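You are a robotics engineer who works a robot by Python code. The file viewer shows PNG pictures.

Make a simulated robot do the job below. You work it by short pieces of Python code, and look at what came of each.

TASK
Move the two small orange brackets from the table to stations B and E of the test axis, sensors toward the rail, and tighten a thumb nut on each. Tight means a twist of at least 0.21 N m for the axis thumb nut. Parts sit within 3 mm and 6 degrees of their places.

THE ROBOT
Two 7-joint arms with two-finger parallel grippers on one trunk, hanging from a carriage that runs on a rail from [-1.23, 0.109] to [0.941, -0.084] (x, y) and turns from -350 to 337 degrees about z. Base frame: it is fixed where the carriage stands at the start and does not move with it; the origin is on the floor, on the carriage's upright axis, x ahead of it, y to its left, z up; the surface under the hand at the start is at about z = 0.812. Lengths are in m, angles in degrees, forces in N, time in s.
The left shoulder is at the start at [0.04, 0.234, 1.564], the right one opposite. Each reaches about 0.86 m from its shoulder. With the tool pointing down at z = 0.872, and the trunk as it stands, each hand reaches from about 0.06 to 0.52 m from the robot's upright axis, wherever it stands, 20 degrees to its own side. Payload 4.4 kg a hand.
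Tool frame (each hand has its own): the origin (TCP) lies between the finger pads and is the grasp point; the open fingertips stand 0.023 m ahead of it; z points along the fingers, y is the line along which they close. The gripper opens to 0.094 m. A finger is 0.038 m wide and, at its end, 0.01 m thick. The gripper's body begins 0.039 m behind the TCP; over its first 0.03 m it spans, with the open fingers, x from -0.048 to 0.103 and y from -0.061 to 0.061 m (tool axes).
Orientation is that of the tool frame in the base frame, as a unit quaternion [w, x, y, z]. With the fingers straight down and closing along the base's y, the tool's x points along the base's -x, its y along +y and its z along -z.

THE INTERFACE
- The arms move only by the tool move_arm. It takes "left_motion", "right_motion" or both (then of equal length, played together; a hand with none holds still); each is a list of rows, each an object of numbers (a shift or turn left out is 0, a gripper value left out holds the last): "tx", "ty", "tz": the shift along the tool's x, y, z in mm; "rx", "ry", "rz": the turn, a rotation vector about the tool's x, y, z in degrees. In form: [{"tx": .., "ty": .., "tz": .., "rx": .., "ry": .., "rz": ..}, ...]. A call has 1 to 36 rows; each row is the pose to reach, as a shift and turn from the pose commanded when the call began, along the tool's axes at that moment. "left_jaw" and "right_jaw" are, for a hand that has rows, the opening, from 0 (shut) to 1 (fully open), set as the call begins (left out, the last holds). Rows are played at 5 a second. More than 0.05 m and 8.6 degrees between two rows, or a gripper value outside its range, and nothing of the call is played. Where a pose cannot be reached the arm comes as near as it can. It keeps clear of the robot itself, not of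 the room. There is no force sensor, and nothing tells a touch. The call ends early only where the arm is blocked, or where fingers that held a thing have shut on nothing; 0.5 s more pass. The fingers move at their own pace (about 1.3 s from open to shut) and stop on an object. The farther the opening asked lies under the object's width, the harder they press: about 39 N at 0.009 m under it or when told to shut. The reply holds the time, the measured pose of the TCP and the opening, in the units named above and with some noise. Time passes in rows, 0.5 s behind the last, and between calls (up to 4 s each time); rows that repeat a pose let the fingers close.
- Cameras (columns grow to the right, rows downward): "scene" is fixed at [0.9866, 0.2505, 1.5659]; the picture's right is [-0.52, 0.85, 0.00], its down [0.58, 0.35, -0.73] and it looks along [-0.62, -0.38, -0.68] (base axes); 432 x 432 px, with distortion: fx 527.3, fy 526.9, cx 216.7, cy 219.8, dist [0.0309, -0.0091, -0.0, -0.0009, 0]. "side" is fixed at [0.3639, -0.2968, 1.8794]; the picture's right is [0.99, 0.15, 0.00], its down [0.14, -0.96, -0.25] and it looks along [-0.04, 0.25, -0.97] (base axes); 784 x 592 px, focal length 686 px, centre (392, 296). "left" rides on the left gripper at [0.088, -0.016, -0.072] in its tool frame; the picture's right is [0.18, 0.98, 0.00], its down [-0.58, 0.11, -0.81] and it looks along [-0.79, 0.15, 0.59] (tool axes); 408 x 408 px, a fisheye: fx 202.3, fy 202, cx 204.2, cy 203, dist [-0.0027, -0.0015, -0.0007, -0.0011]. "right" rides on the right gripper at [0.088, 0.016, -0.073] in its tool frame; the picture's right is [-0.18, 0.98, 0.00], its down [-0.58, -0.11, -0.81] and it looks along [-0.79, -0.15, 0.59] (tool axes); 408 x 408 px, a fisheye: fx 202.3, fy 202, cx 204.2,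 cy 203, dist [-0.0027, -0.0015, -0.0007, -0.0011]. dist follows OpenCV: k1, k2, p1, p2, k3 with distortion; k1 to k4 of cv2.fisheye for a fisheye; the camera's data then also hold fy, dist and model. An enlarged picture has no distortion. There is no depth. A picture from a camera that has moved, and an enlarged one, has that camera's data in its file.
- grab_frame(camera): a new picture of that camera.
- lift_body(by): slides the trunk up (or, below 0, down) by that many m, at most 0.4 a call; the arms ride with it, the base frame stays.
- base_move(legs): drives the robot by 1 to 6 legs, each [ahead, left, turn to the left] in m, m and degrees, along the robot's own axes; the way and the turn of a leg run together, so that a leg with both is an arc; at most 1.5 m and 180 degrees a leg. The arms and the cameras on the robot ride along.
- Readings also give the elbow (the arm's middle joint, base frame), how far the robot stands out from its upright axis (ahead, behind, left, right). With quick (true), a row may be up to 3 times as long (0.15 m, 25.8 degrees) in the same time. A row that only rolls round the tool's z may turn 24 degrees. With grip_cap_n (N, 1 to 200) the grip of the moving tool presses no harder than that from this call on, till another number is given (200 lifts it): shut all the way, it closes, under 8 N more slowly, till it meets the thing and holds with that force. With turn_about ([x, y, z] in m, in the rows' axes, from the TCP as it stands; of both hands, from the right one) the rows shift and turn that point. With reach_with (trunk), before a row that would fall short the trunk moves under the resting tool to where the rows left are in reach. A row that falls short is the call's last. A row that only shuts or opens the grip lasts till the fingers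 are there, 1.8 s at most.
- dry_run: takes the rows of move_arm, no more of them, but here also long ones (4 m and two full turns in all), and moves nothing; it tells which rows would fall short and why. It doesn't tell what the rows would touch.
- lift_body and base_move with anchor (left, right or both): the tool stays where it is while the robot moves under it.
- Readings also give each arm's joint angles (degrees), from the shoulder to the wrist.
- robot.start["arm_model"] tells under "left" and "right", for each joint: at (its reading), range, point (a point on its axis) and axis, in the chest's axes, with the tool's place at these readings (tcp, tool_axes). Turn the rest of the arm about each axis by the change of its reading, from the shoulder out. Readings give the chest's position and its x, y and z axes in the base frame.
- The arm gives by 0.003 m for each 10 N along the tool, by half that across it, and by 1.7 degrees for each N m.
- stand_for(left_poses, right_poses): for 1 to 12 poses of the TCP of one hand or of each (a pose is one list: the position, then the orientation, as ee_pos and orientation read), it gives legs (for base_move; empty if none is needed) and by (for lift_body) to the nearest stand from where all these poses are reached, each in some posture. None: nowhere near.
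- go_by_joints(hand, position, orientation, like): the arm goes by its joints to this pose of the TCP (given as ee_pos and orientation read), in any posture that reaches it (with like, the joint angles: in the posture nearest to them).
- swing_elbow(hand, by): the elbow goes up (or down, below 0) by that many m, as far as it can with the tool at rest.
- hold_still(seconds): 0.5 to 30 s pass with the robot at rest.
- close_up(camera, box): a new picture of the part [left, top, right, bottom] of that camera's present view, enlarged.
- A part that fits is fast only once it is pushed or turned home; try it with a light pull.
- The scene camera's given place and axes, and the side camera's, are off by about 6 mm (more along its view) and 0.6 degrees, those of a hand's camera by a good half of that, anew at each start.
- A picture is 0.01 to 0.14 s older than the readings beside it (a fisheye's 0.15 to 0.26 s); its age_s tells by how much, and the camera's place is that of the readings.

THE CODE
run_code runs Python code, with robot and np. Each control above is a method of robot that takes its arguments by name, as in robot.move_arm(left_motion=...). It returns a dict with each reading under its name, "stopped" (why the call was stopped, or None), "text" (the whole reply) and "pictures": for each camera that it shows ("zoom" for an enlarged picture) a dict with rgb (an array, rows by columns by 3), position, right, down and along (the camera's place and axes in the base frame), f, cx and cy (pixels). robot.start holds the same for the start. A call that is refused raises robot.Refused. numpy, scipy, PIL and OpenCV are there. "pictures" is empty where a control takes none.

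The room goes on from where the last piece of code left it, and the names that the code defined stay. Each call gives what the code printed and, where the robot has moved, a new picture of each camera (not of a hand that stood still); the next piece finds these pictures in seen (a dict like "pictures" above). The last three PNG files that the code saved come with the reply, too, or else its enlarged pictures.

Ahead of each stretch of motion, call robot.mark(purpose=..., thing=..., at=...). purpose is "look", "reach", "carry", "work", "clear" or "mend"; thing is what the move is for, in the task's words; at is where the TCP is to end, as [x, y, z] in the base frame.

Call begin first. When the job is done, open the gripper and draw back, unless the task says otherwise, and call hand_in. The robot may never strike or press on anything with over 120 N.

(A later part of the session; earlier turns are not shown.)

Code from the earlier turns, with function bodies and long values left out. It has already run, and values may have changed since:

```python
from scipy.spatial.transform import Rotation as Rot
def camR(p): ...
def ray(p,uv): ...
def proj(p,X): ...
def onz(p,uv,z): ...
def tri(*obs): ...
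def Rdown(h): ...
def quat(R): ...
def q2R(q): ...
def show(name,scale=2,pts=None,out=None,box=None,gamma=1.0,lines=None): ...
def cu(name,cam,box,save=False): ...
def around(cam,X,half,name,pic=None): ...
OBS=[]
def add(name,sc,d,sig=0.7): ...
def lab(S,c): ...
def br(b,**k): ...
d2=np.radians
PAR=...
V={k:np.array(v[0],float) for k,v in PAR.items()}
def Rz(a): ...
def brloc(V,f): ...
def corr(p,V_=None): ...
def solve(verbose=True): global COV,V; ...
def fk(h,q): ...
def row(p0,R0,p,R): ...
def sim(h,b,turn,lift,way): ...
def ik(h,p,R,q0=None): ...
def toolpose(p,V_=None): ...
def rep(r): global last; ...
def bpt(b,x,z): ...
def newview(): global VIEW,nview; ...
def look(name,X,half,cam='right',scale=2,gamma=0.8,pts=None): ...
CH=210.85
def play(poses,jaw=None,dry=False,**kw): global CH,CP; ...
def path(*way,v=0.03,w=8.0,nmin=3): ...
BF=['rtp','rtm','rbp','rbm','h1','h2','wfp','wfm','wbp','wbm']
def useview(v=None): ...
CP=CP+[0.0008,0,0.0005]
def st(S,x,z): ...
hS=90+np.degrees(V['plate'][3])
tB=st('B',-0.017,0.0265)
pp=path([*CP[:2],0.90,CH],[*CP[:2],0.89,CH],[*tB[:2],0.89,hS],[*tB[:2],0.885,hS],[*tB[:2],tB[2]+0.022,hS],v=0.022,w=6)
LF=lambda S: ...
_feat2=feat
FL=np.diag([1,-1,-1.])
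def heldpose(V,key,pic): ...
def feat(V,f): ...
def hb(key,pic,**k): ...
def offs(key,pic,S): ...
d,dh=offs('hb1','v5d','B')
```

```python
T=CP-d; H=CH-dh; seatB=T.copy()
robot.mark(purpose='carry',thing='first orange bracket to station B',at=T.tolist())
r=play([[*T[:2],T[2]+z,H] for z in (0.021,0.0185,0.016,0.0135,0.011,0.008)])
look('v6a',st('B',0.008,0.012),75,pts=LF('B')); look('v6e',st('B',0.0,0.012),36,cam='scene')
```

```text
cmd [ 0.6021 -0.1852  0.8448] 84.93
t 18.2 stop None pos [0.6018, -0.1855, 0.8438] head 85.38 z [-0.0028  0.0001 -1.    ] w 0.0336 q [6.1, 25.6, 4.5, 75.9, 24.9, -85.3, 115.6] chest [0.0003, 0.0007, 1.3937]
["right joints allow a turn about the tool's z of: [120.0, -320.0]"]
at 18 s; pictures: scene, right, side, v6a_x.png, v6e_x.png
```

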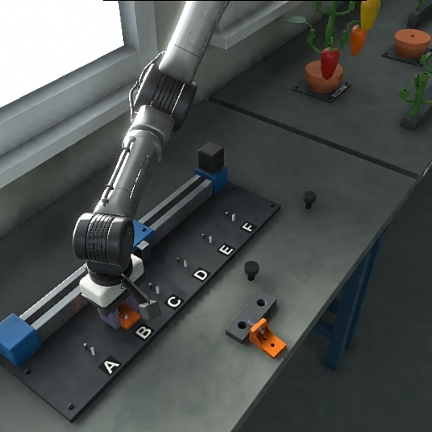

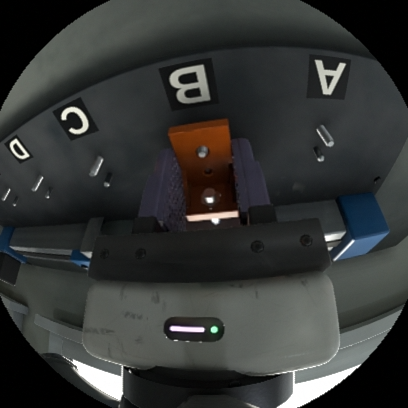

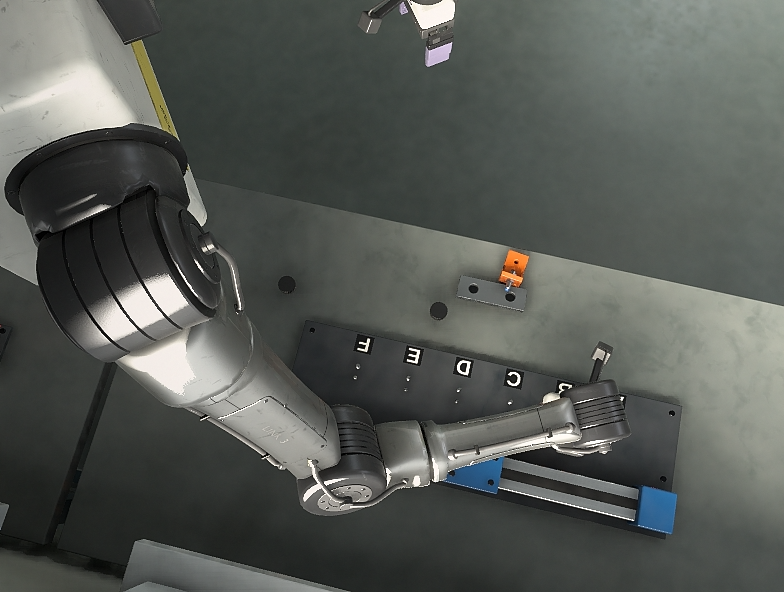

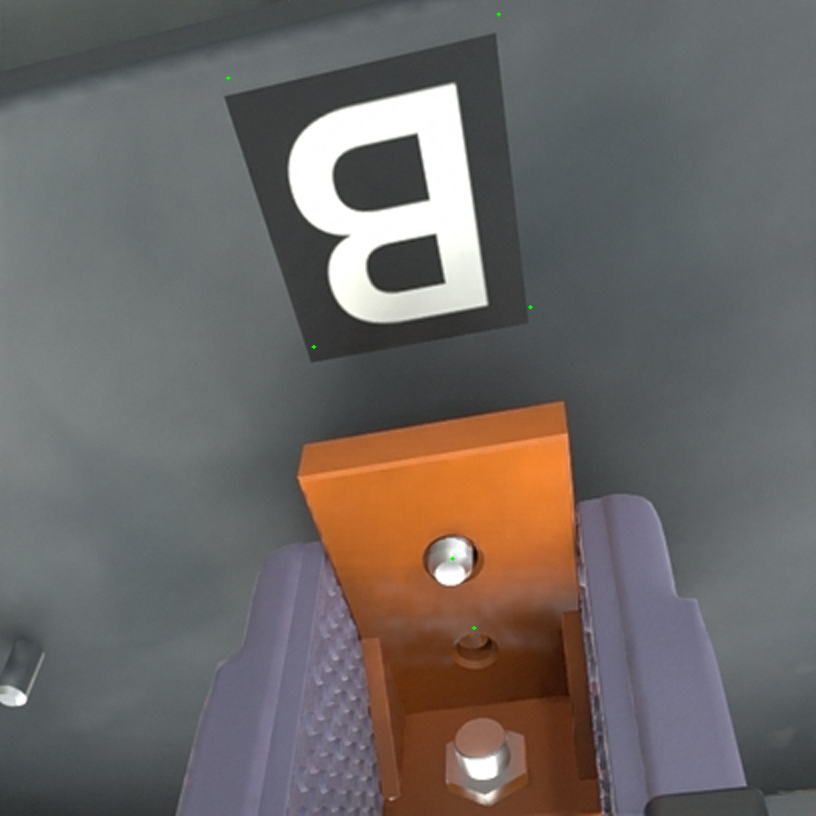

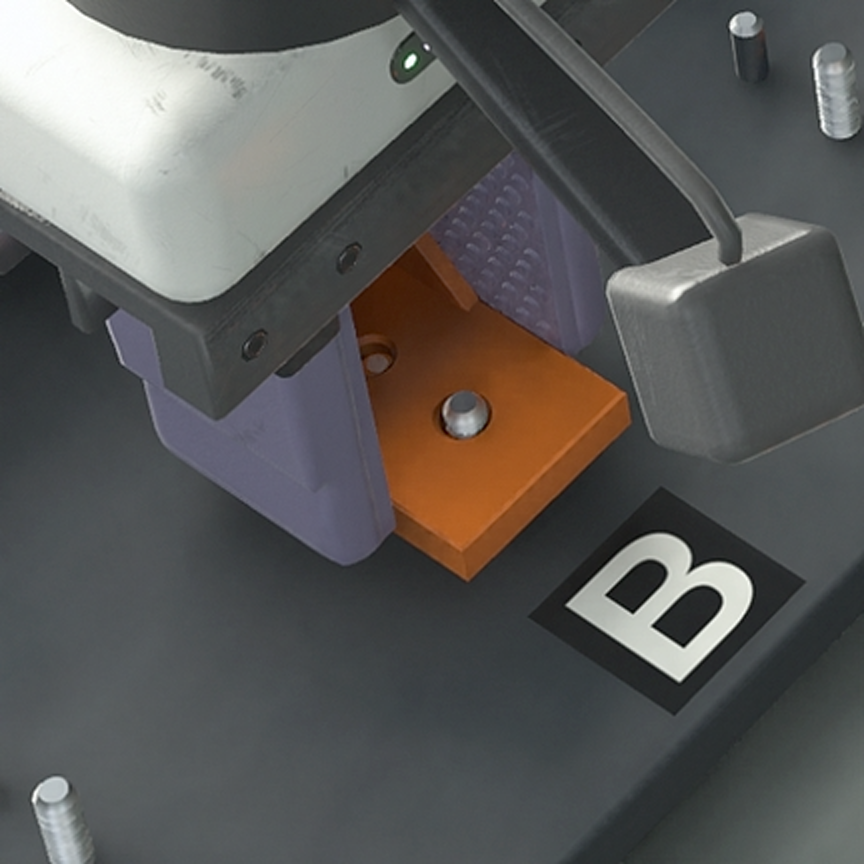

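```python
r=play([[*T[:2],T[2]+z,H] for z in (0.005,0.002,-0.0005)])
look('v7e',st('B',0.0,0.012),36,cam='scene')
robot.mark(purpose='clear',thing='first orange bracket at station B',at=[*map(float,T[:2]),0.885])
r=play([[*CP,CH]],jaw=0.6)
look('v7a',st('B',0.008,0.012),75)
look('v7f',bpt('b2',-0.012,0.012),36,cam='scene',pts=[feat(V,('br','b2',f)) for f in BF])
```

```text
cmd [ 0.6021 -0.1852  0.8363] 84.93
t 18.9 stop None pos [0.601, -0.1846, 0.8374] head 85.38 z [-0.0028  0.0001 -1.    ] w 0.0336 q [6.4, 25.4, 4.4, 74.5, 24.8, -84.3, 115.2] chest [-0.0009, -0.0001, 1.393]
["right joints allow a turn about the tool's z of: [120.0, -320.0]"]
cmd [ 0.6021 -0.1852  0.8363] 84.93
t 20.6 stop None pos [0.6015, -0.185, 0.836] head 85.38 z [-0.0028  0.0001 -1.    ] w 0.0566 q [6.4, 25.3, 4.3, 74.1, 24.7, -83.9, 115.1] chest [-0.0005, -0.0005, 1.3929]
["right joints allow a turn about the tool's z of: [120.0, -320.0]"]
at 21 s; pictures: scene, right, side, v7e_x.png, v7a_x.png, v7f_x.png
```

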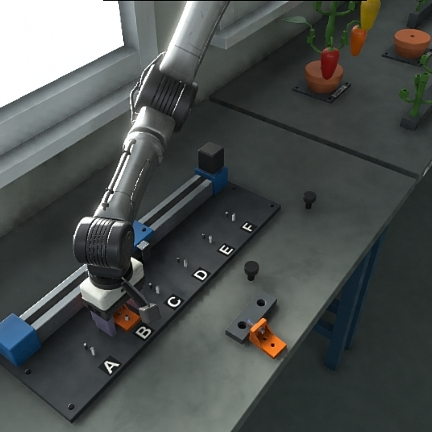

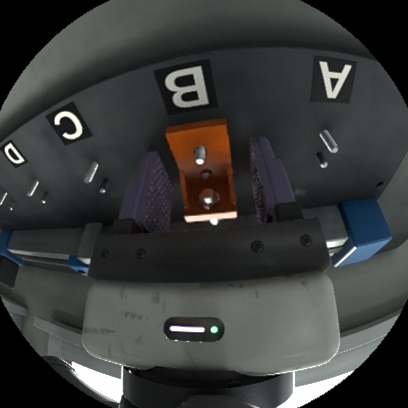

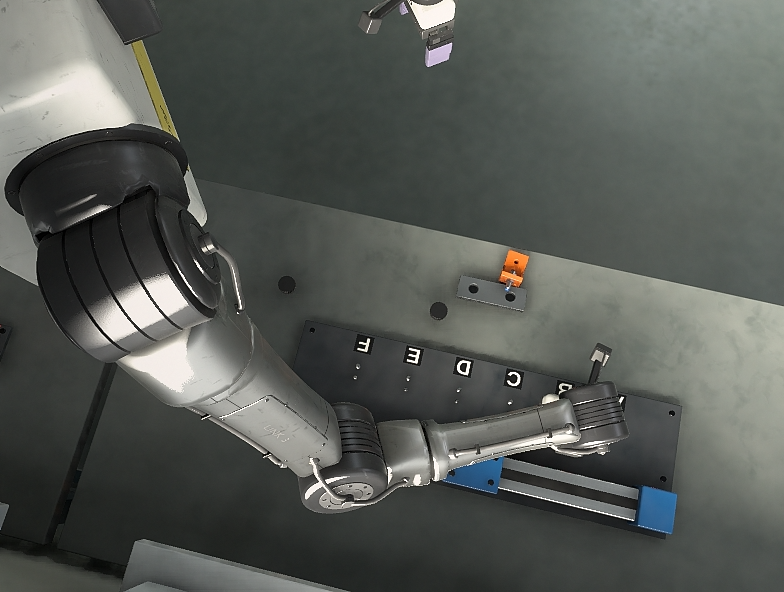

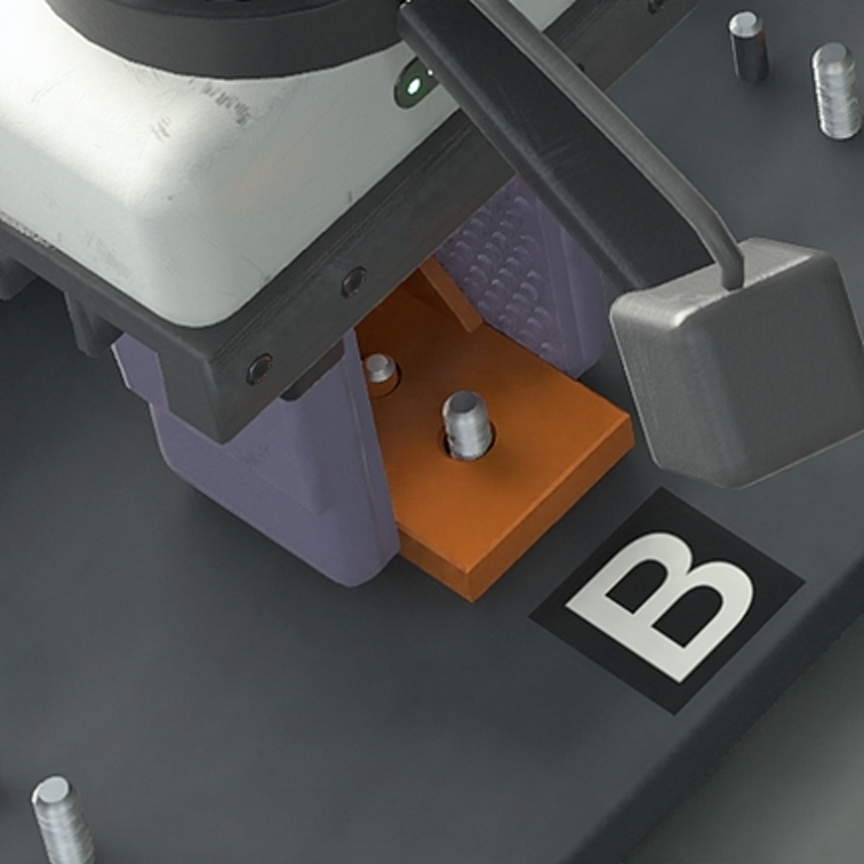

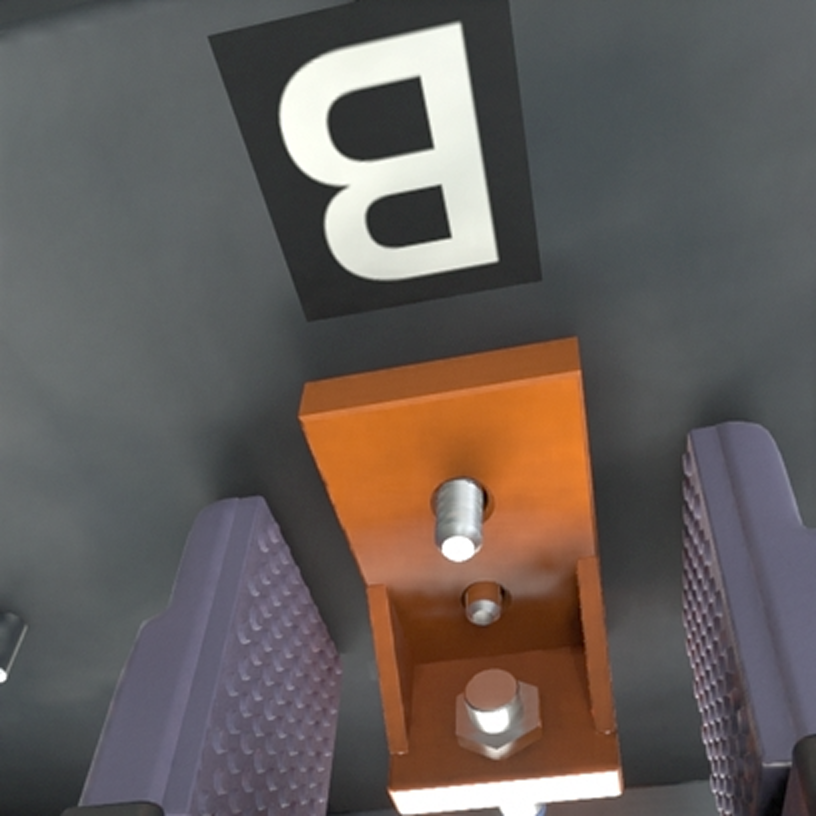

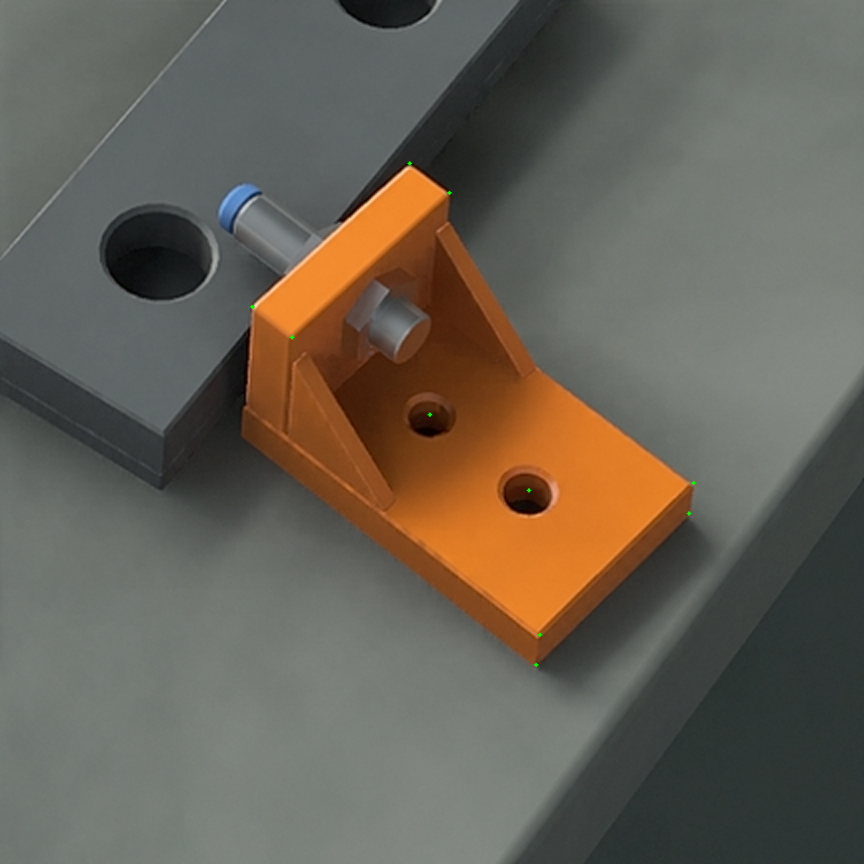

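```python
useview()
add('v7a',2,{**lab('B',[(207,37),None,(542,280),(308,321)]),('stud','B'):(458,549),('pin','B'):(482,617)})
for n,uv,z in [('v7f',(161/2,490/2),V['ztab'][0]),('v7f',(560/2,0),V['ztab'][0])]:
    X=onz(corr(n),uv,z); print('bar edge in bracket frame',Rz(V['b2'][2]).T@(X-bpt('b2',0,0))*1000)
g2=bpt('b2',-0.015,0.026); h2=np.degrees(V['b2'][2])
pp=path([*CP[:2],0.915,CH],[*CP[:2],0.90,CH],[*CP[:2],0.895,CH],[*g2[:2],0.89,h2],[*g2[:2],0.885,h2],[*g2[:2],0.861,h2],v=0.028,w=6)
print(np.array(pp)); t=play(pp+[[*g2,h2]],dry=True); print(t)
if 'every row' in t:
    robot.mark(purpose='reach',thing='second orange bracket',at=g2.tolist())
    r=play(pp,jaw=0.55)
    look('v8a',bpt('b2',-0.016,0.012),60,pts=[feat(V,('br','b2',f)) for f in BF])
    look('v8b',feat(V,('nut','n1'))-[0,0,0.015],30)
```

```text
bar edge in bracket frame [-40.3243 -31.675    0.    ]
bar edge in bracket frame [-54.7262  74.5856   0.    ]
[[ 0.6021 -0.1852  0.8474 84.9291]
 [ 0.602  -0.185   0.8697 84.922 ]
 [ 0.5981 -0.1752  0.8935 84.6183]
 [ 0.588  -0.1497  0.8964 83.8236]
 [ 0.5778 -0.1238  0.8956 83.0205]
 [ 0.5676 -0.098   0.8941 82.2181]
 [ 0.5574 -0.0722  0.8924 81.4161]
 [ 0.5472 -0.0464  0.8904 80.6146]
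 [ 0.537  -0.0206  0.8881 79.8138]
 [ 0.5269  0.0051  0.8851 79.0149]
 [ 0.5168  0.0306  0.8805 78.2228]
 [ 0.5094  0.0493  0.8715 77.6443]
 [ 0.5084  0.0517  0.861  77.567 ]]
every row is in reach
cmd [0.5084 0.0517 0.861 ] 77.57
t 23.7 stop None pos [0.5066, 0.0488, 0.8604] head 77.50 z [ 0.0028 -0.0003 -1.    ] w 0.0518 q [10.4, 5.6, -9.8, 84.4, 7.1, -93.7, 142.3] chest [-0.0005, -0.0006, 1.3931]
["right joints allow a turn about the tool's z of: [40.0, -360.0]"]
at 24 s; pictures: scene, right, side, v8a_x.png, v8b_x.png
```

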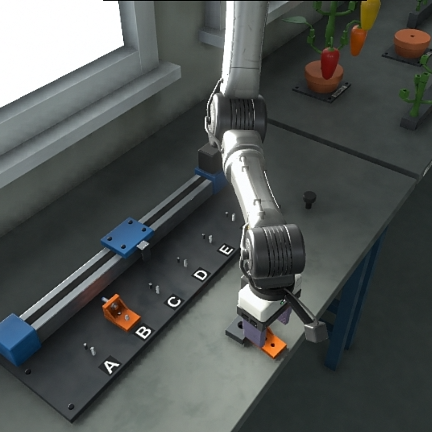

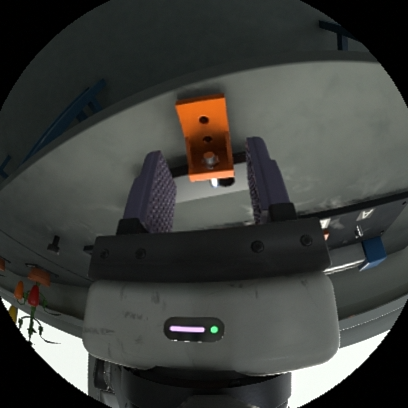

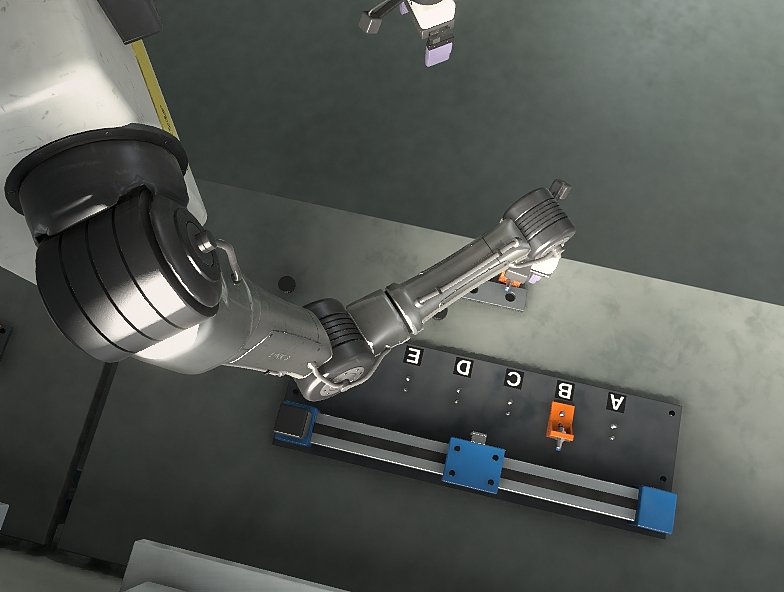

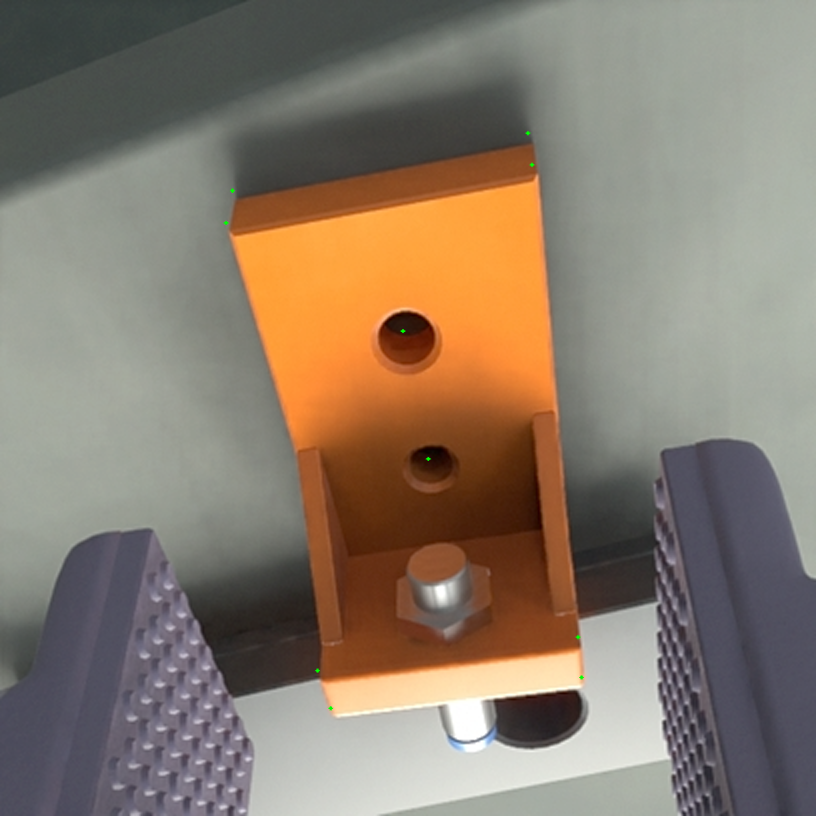

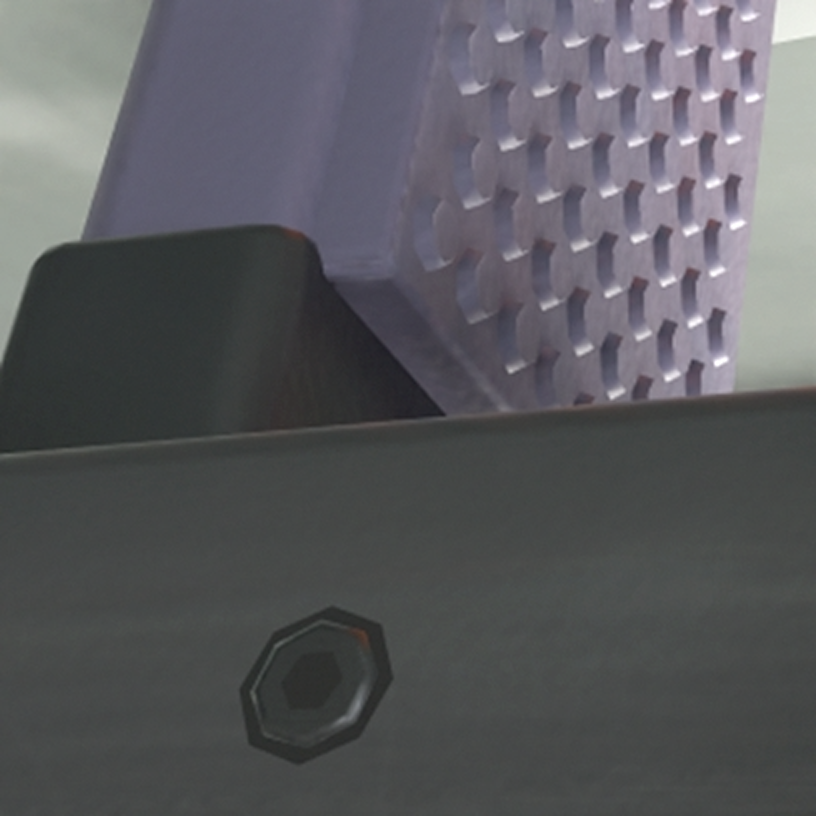

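```python
useview()
add('v8a',2,br('b2',rtm=(538,175),rbm=(533,143),rtp=(229,232),rbp=(236,200),h1=(407,340),h2=(431,468),wbm=(581,647),wfm=(583,686),wbp=(321,681),wfp=(333,717)),1)
solve(False); tp,Rt=toolpose('v8a'); g2=bpt('b2',-0.015,0.026); e=g2-tp; print(tp,CP,e*1000)
assert np.linalg.norm(e[:2])<0.005
G=CP+e
r=play(path([*G[:2],0.85,h2],[*G,h2],v=0.018))
r=play([[*G,h2]],jaw=0.0)
look('v9a',bpt('b2',-0.010,0.010),62)
```

```text
[0.5077 0.0495 0.8597] [0.5084 0.0517 0.861 ] [  0.8156   2.1395 -34.2777]
cmd [0.5093 0.0539 0.8267] 77.57
t 25.0 stop None pos [0.5082, 0.0523, 0.8262] head 77.75 z [ 0.0013 -0.0016 -1.    ] w 0.0518 q [11.1, 4.7, -9.8, 77.4, 6.4, -87.6, 141.7] chest [-0.0005, -0.0006, 1.3931]
["right joints allow a turn about the tool's z of: [40.0, -360.0]"]
cmd [0.5093 0.0539 0.8267] 77.57
t 25.9 stop None pos [0.5082, 0.0525, 0.8261] head 77.75 z [ 0.0013 -0.0016 -1.    ] w 0.0336 q [11.1, 4.7, -9.8, 77.4, 6.4, -87.5, 141.7] chest [-0.0005, -0.0006, 1.3931]
["right joints allow a turn about the tool's z of: [40.0, -360.0]"]
at 26 s; pictures: scene, right, side, v9a_x.png
```

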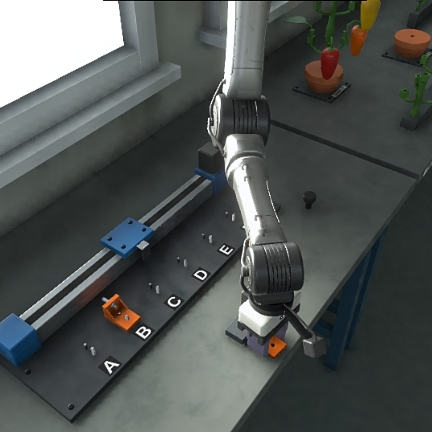

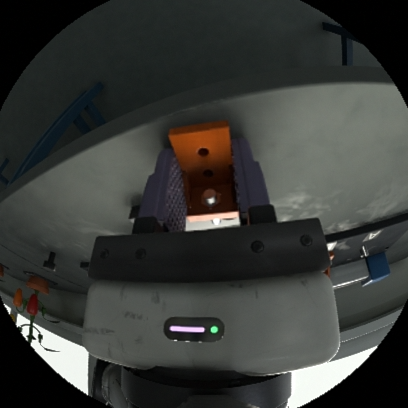

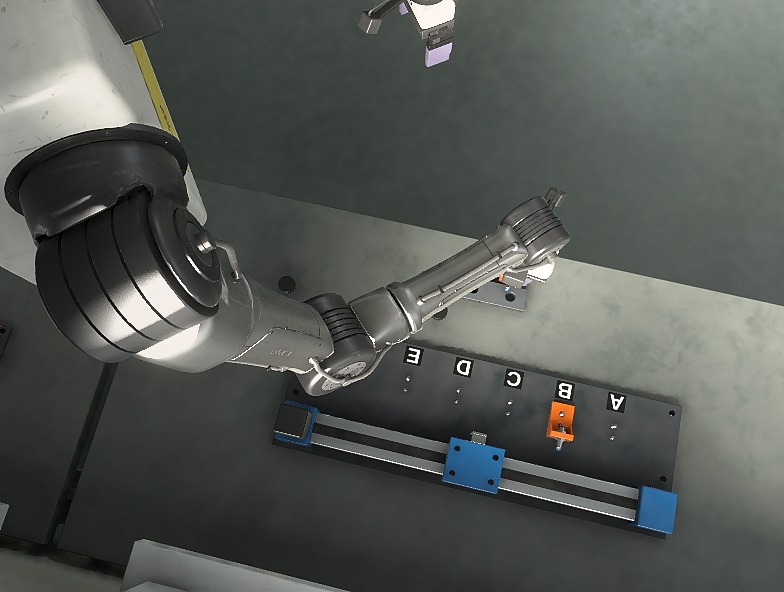

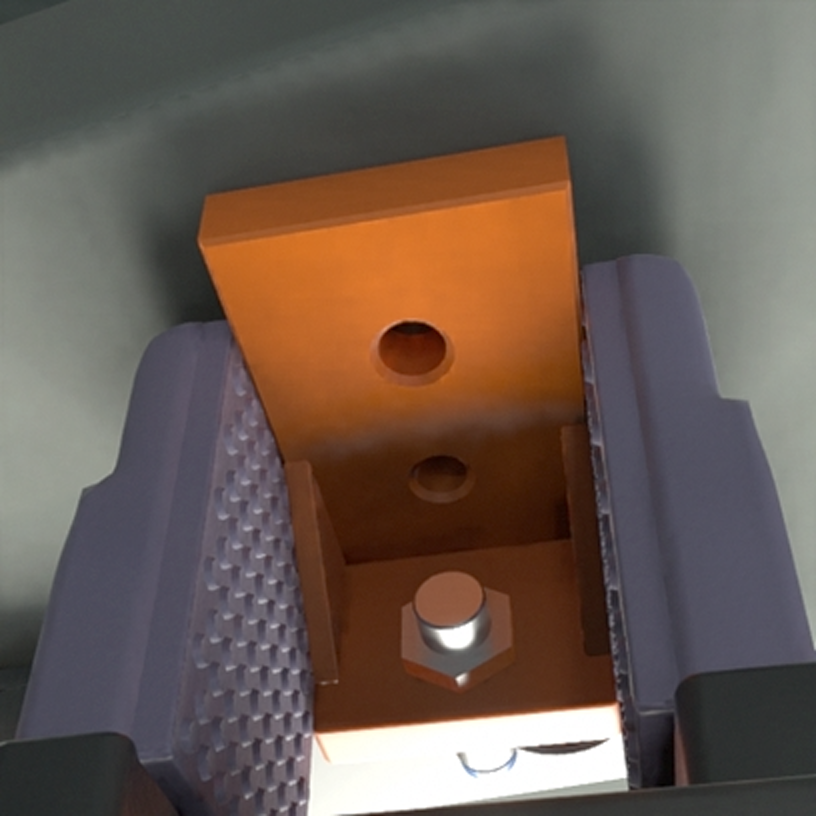

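```python
tE=st('E',-0.015,0.026)+[0.0008,0.0005,0.0005]
pp=path([*CP[:2],0.905,CH],[*CP[:2],0.895,CH],[*CP[:2],0.89,CH],[*tE[:2],0.89,hS],[*tE[:2],0.888,hS],[*tE[:2],tE[2]+0.023,hS-0.2],v=0.026,w=6)
print(np.array(pp)); t=play(pp+[[*tE,hS]],dry=True); print(t)
if 'every row' in t:
    robot.mark(purpose='carry',thing='second orange bracket to station E',at=tE.tolist())
    r=play(pp)
    look('v10a',st('E',0.008,0.02),75); look('v10b',st('D',0.02,0.0),45); look('v10c',st('F',0.02,0.0),45)
```

```text
[[ 0.5093  0.0539  0.8365 77.567 ]
 [ 0.5092  0.0538  0.856  77.5706]
 [ 0.507   0.0506  0.8798 77.6822]
 [ 0.4952  0.0329  0.8898 78.2957]
 [ 0.4817  0.0128  0.8913 78.998 ]
 [ 0.4681 -0.0075  0.8912 79.7013]
 [ 0.4545 -0.0277  0.8907 80.4038]
 [ 0.4409 -0.048   0.89   81.1053]
 [ 0.4274 -0.0682  0.8891 81.8055]
 [ 0.4138 -0.0884  0.8879 82.5036]
 [ 0.4003 -0.1086  0.8863 83.1983]
 [ 0.3868 -0.1287  0.884  83.886 ]
 [ 0.3734 -0.1487  0.8798 84.5527]
 [ 0.3643 -0.1622  0.8702 84.9585]
 [ 0.3635 -0.1634  0.8607 84.9305]]
every row is in reach
cmd [ 0.3635 -0.1634  0.8607] 84.93
t 29.3 stop None pos [0.363, -0.1618, 0.8603] head 84.65 z [ 0.0015  0.0013 -1.    ] w 0.0336 q [-27.3, 17.8, 1.9, 116.0, 16.7, -88.0, 132.2] chest [-0.0004, -0.0005, 1.3929]
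["right joints allow a turn about the tool's z of: [70.0, -360.0]"]
at 29 s; pictures: scene, right, side, v10a_x.png, v10b_x.png, v10c_x.png
```

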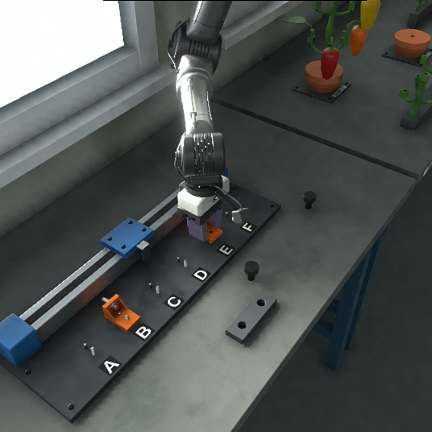

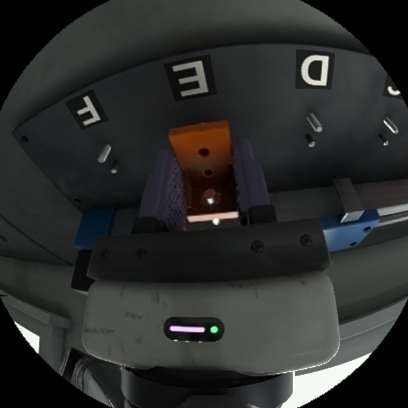

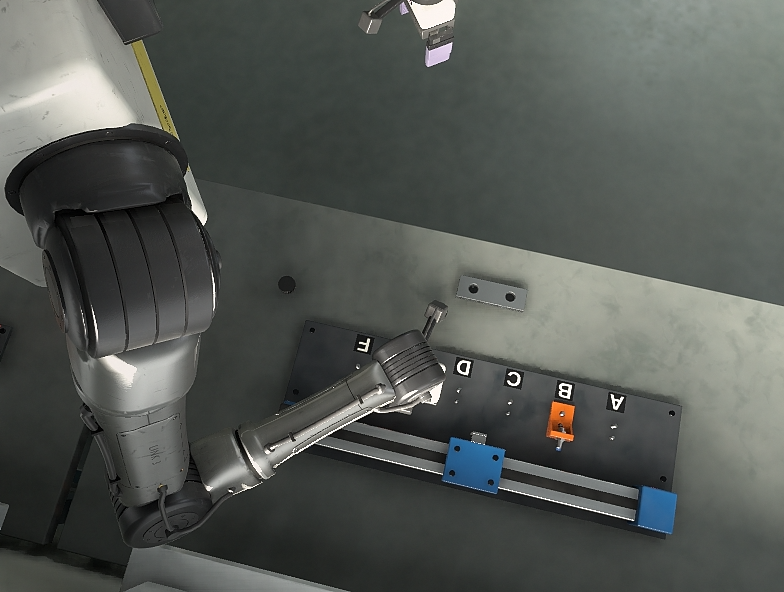

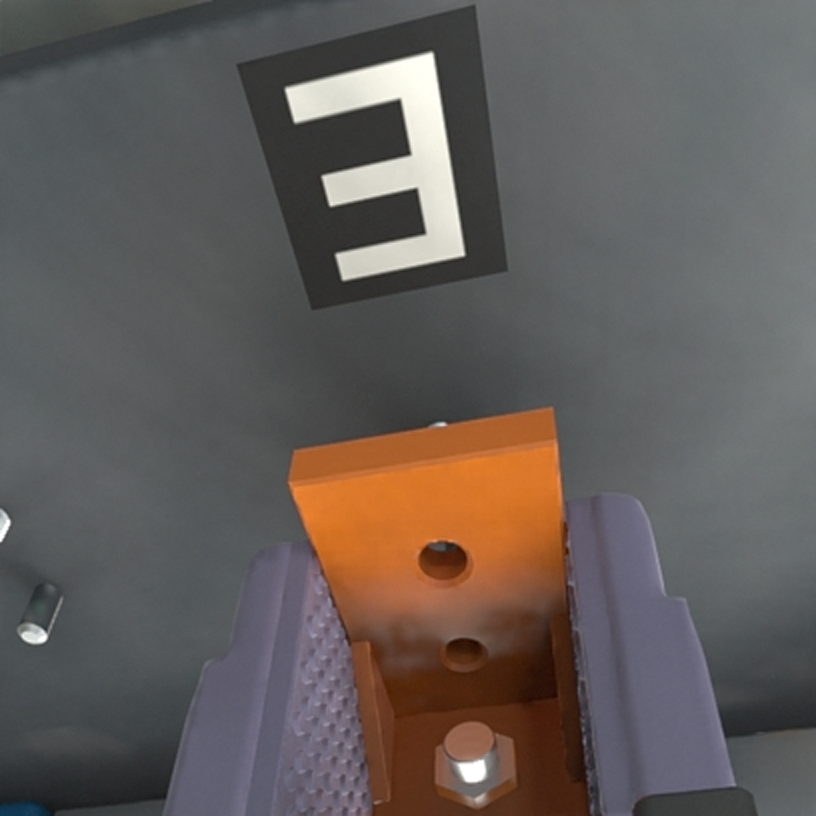

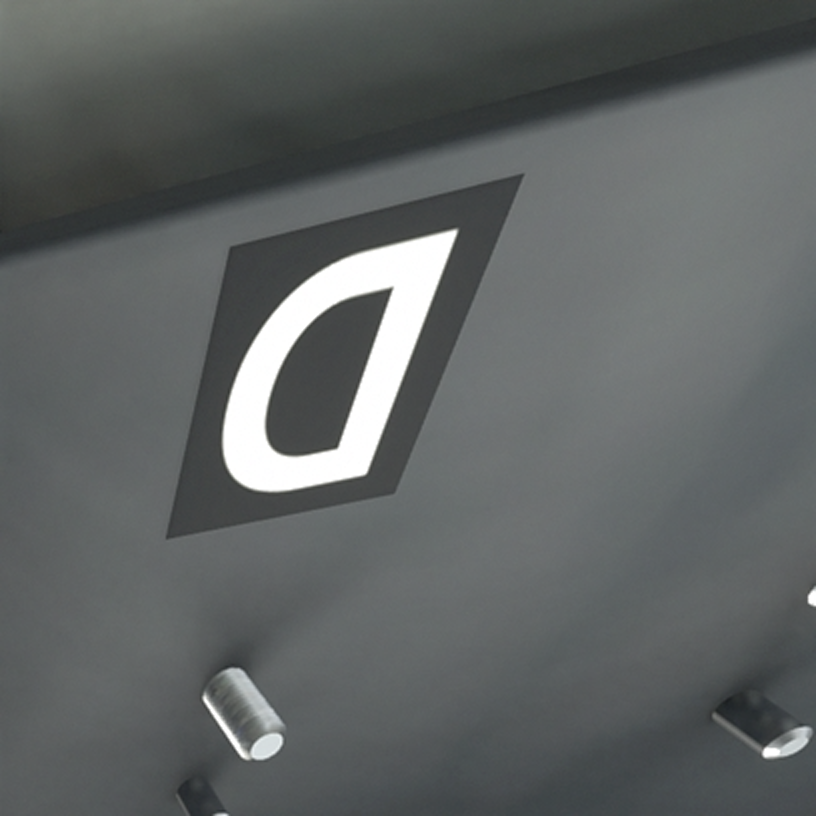

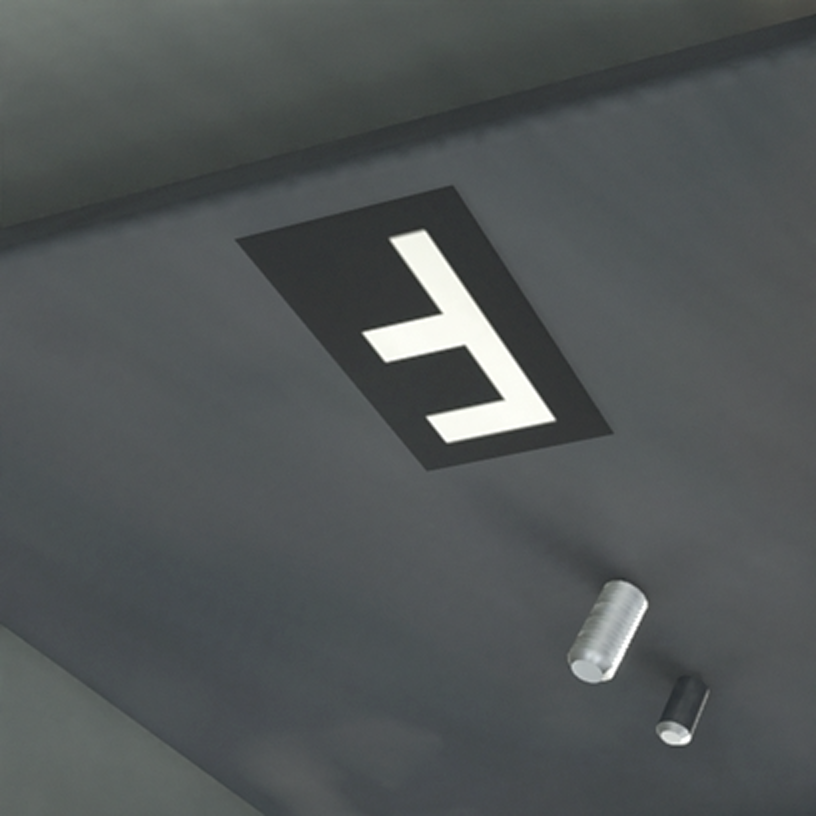

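```python
look('v10d',st('E',-0.010,0.032),62); look('v10e',st('E',0.0,0.02),36,cam='scene',pts=LF('E')); look('v10f',feat(V,('nut','n1'))-[0,0,0.015],36,cam='scene',pts=[feat(V,('nut','n1'))])
```

```text
at 29 s; pictures: v10d_x.png, v10e_x.png, v10f_x.png
```

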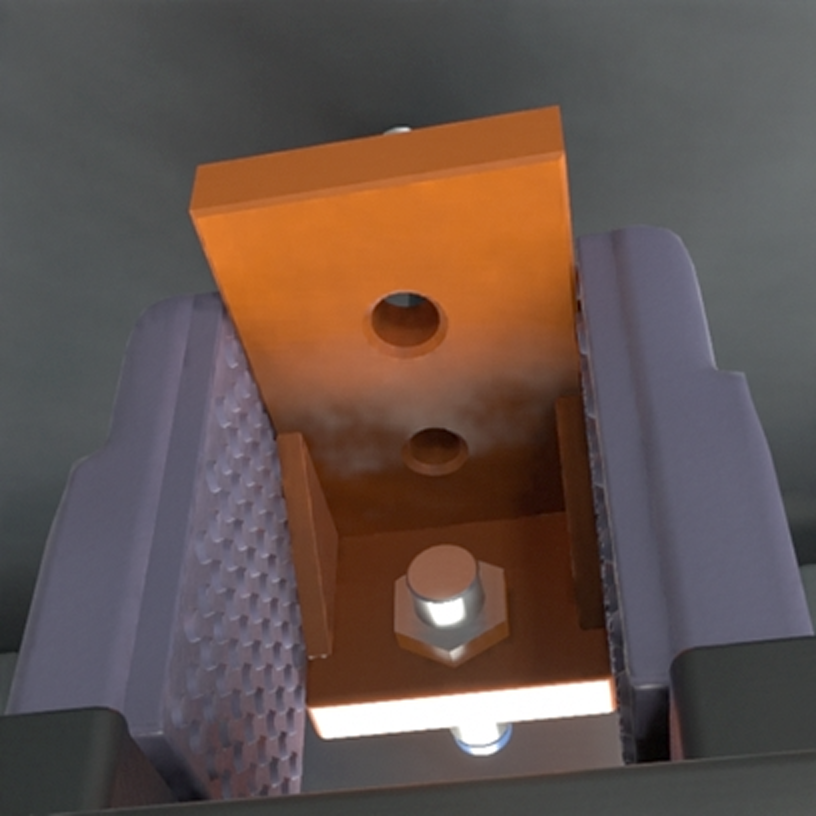

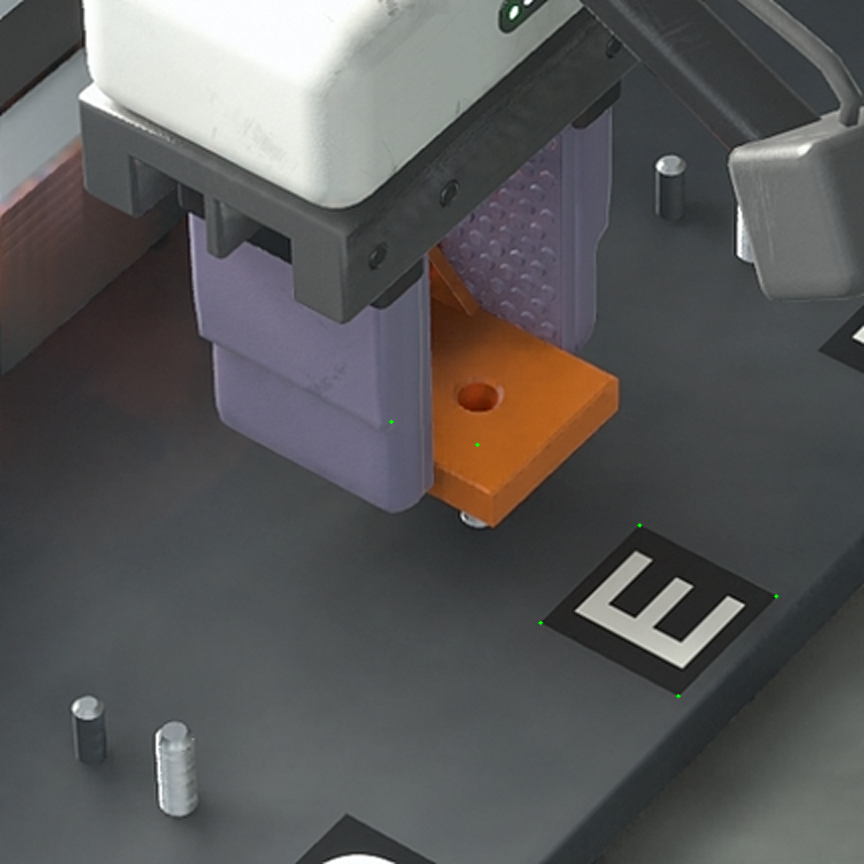

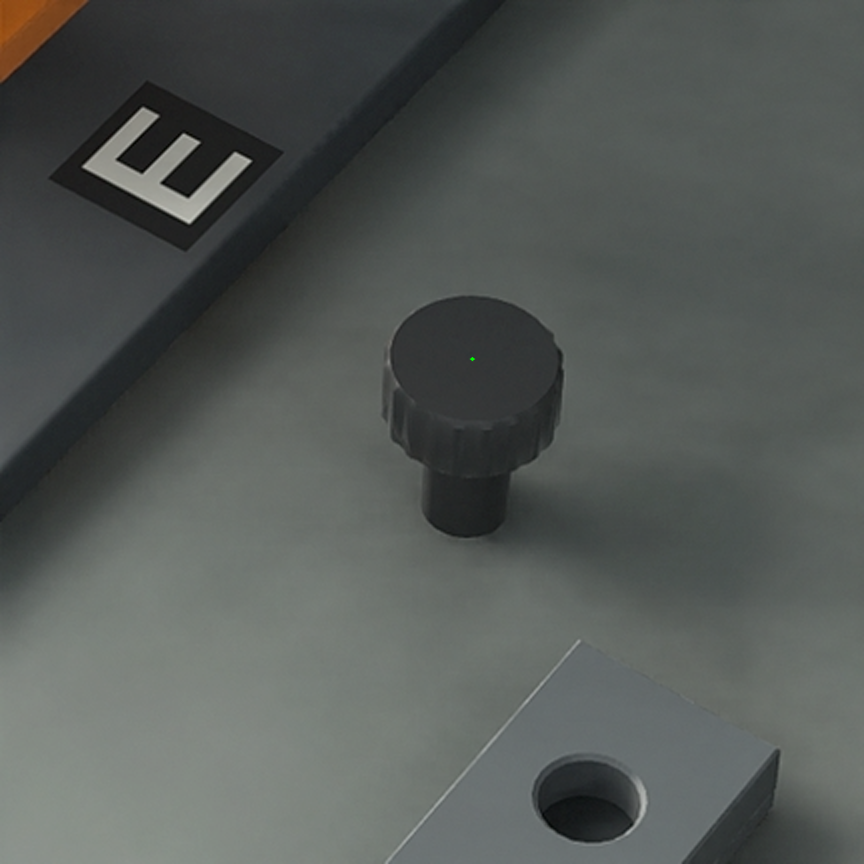

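```python
useview()
PAR['hb2']=([0.015,0,0.026,0,0,0],[.003,.0003,.003,d2(.3),d2(1),d2(.3)])
add('v10a',2,{**lab('E',[(237,64),(475,5),(508,270),(312,310)]),('pin','F'):(32,636)})
add('v10b',2,{**lab('D',[(230,247),(525,173),(396,493),(165,539)]),('stud','D'):(267,746),('pin','C'):(793,746)})
add('v10c',2,{**lab('F',[(234,239),(453,185),(614,433),(428,471)]),('stud','F'):(587,671),('pin','F'):(673,738)})
add('v10d',2,hb('hb2','v10d',rtm=(566,151),rbm=(560,105),rtp=(189,212),rbp=(198,166),h1=(405,324),h2=(436,451),wbm=(611,680),wfm=(614,711),wbp=(309,709),wfp=(322,739)),1)
add('v10e',2,hb('hb2','v10d',rtp=(619,377),rbp=(619,409),rtm=(492,495),rbm=(494,528),h1=(479,395)))
solve(False)
d,dh=offs('hb2','v10d','E'); print(toolpose('v10d'),CP)
sc=dict(seen['scene'],cam='scene'); sd=dict(seen['side'],cam='side'); sc0=dict(robot.start['pictures']['scene'],cam='scene')
print('sill',tri((corr(sc0),(181,66)),(corr(sd),(132,540))),'elbow',last['right_elbow'])
sd0=dict(robot.start['pictures']['side'],cam='side')
print('motor top',tri((corr(sc0),(211,149)),(corr(sd0),(292,419))),'carriage',tri((corr(sc0),(127,236)),(corr(sd0),(474,463))))
```

```text
hole - stud base (mm) [ 0.9481  0.5484 23.1477] pin hole [ 0.7947  0.5645 23.4261] dyaw -0.4886369590997788 up [0.0044 0.0151 0.9999]
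(array([ 0.3634, -0.1627,  0.8601]), array([[ 0.0923,  0.9957, -0.0006],
       [ 0.9957, -0.0923, -0.001 ],
       [-0.0011, -0.0005, -1.    ]])) [ 0.3635 -0.1634  0.8607]
sill (array([ 0.057 , -0.4186,  0.9878]), array([0.742, 0.742])) elbow [0.0983, -0.3494, 1.0617]
motor top (array([ 0.2123, -0.2413,  0.912 ]), array([0.1011, 0.1011])) carriage (array([ 0.475 , -0.2634,  0.8634]), array([1.5305, 1.5305]))
at 29 s; pictures: none, as the robot has not moved
```

```python
T=CP-[0.0008,0.00055,d[2]]; H=CH+0.4; seatE=T.copy()
robot.mark(purpose='carry',thing='second orange bracket to station E',at=T.tolist())
r=play([[*T[:2],T[2]+z,H] for z in (0.021,0.0185,0.016,0.0135,0.011,0.008)])
look('v11a',st('E',0.008,0.012),75); look('v11e',st('E',0.0,0.012),36,cam='scene')
```

```text
cmd [ 0.3627 -0.164   0.8455] 85.33
t 30.9 stop None pos [0.3607, -0.1629, 0.8456] head 85.22 z [ 0.0029  0.0027 -1.    ] w 0.0336 q [-27.4, 18.1, 1.1, 113.8, 16.6, -85.4, 131.9] chest [0.0005, -0.0002, 1.393]
["right joints allow a turn about the tool's z of: [70.0, -360.0]"]
at 31 s; pictures: scene, right, side, v11a_x.png, v11e_x.png
```

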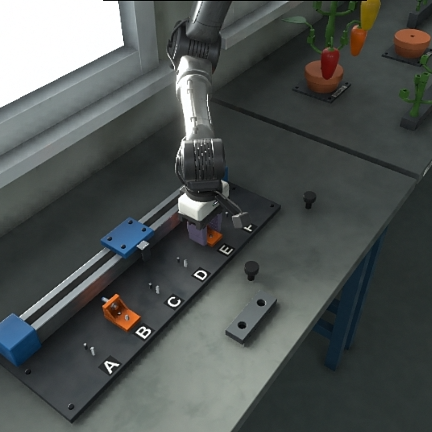

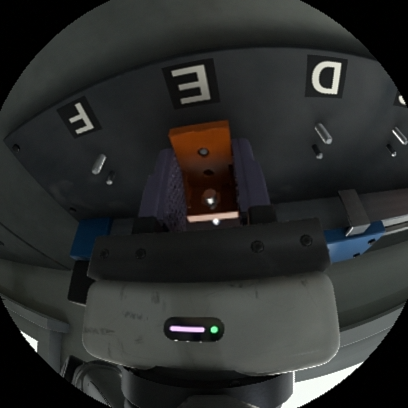

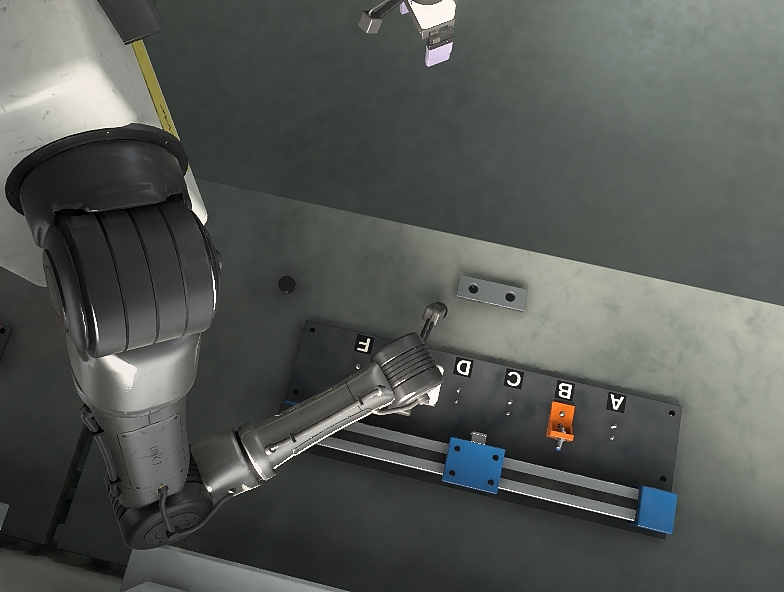

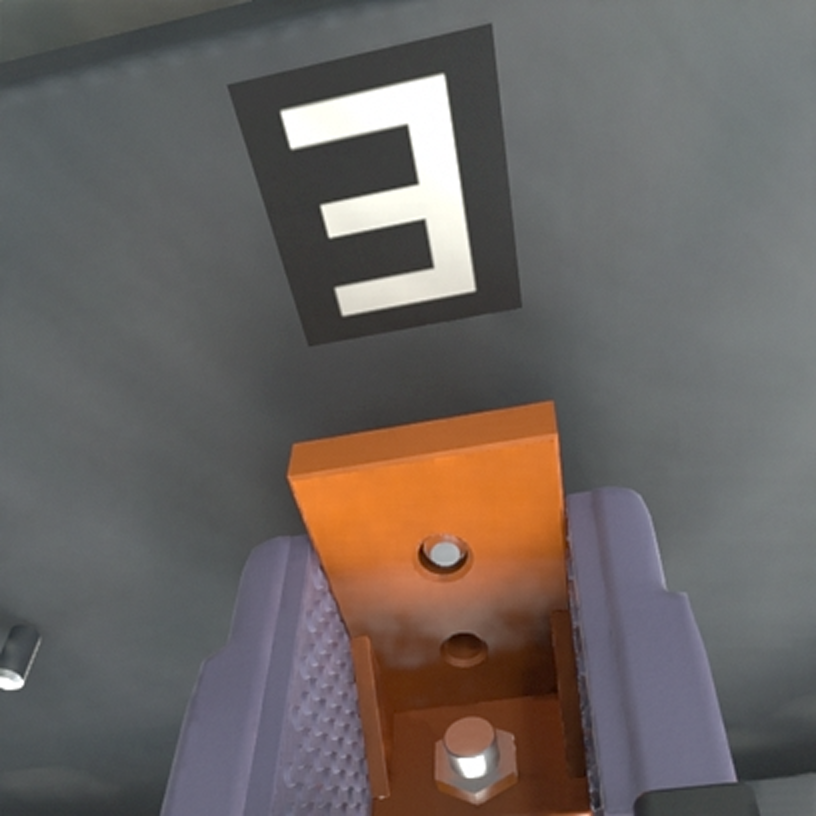

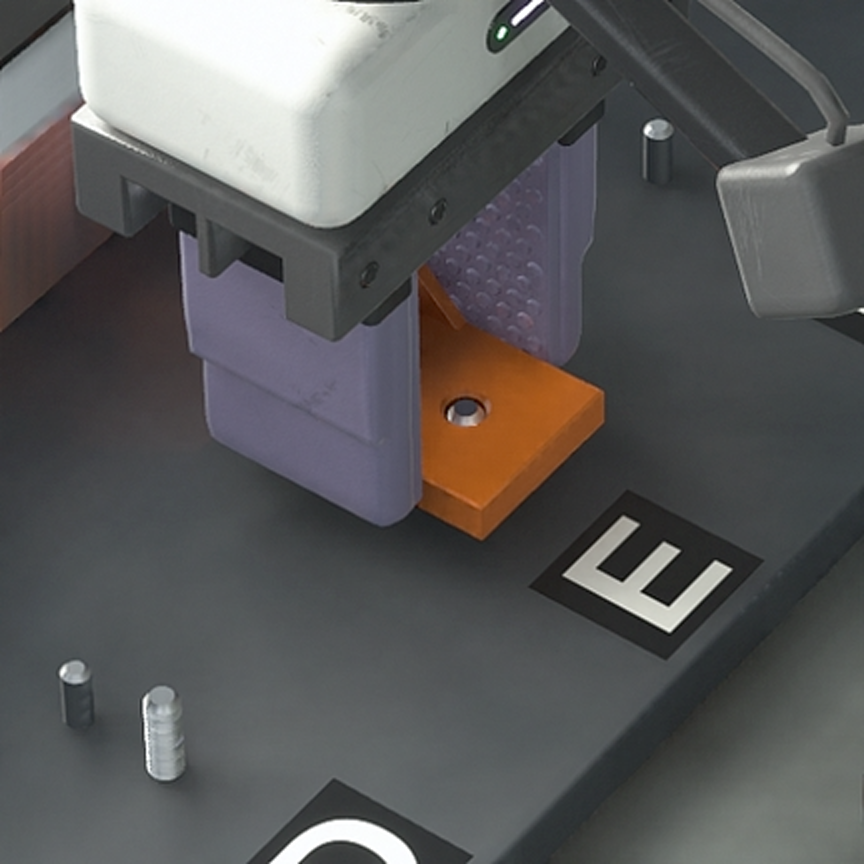

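```python
useview()
add('v11a',2,{**lab('E',[(227,86),(492,23),(522,306),(309,346)]),('pin','F'):(9,683),('stud','E'):(445,553)})
add('v11a',2,hb('hb2','v11a',rtm=(558,433),rbm=(554,400),rtp=(287,477),rbp=(293,445),h1=(443,557),h2=(464,651)),1)
add('v11e',2,hb('hb2','v11a',rtp=(604,391),rbp=(605,421),rtm=(481,510),rbm=(482,541),h1=(466,409)))
solve(False)
d,dh=offs('hb2','v11a','E'); print(toolpose('v11a'),CP,V['hb2'])
for o in OBS[-17:]: print(o[1][-1],proj(corr(o[0]),feat(V,o[1]))-o[2])
```

```text
hole - stud base (mm) [-0.4192 -0.1755  9.3219] pin hole [-0.4527 -0.1713  9.5309] dyaw -0.10682229596925197 up [0.0045 0.0112 0.9999]
(array([ 0.3619, -0.1635,  0.8461]), array([[ 0.0843,  0.9964,  0.0027],
       [ 0.9964, -0.0843,  0.0023],
       [ 0.0025,  0.0025, -1.    ]])) [ 0.3627 -0.164   0.8455] [ 0.0147  0.      0.0259  0.006   0.0141 -0.0038]
1 [ 0.0255 -0.3922]
1 [-0.2115  0.0056]
-1 [0.0765 0.4948]
-1 [-0.0494  0.1814]
F [-0.9396  0.1237]
E [0.3117 0.656 ]
rtm [-0.3225 -0.4324]
rbm [-0.5595 -0.5082]
rtp [ 0.7567 -0.6242]
rbp [ 0.9619 -1.347 ]
h1 [ 0.0471 -0.2506]
h2 [ 0.1417 -0.7912]
rtp [ 0.0533 -0.149 ]
rbp [-0.6718  0.6082]
rtm [ 0.4705 -0.7985]
rbm [ 0.0432 -0.532 ]
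h1 [ 0.2878 -0.4739]
at 31 s; pictures: none, as the robot has not moved
```

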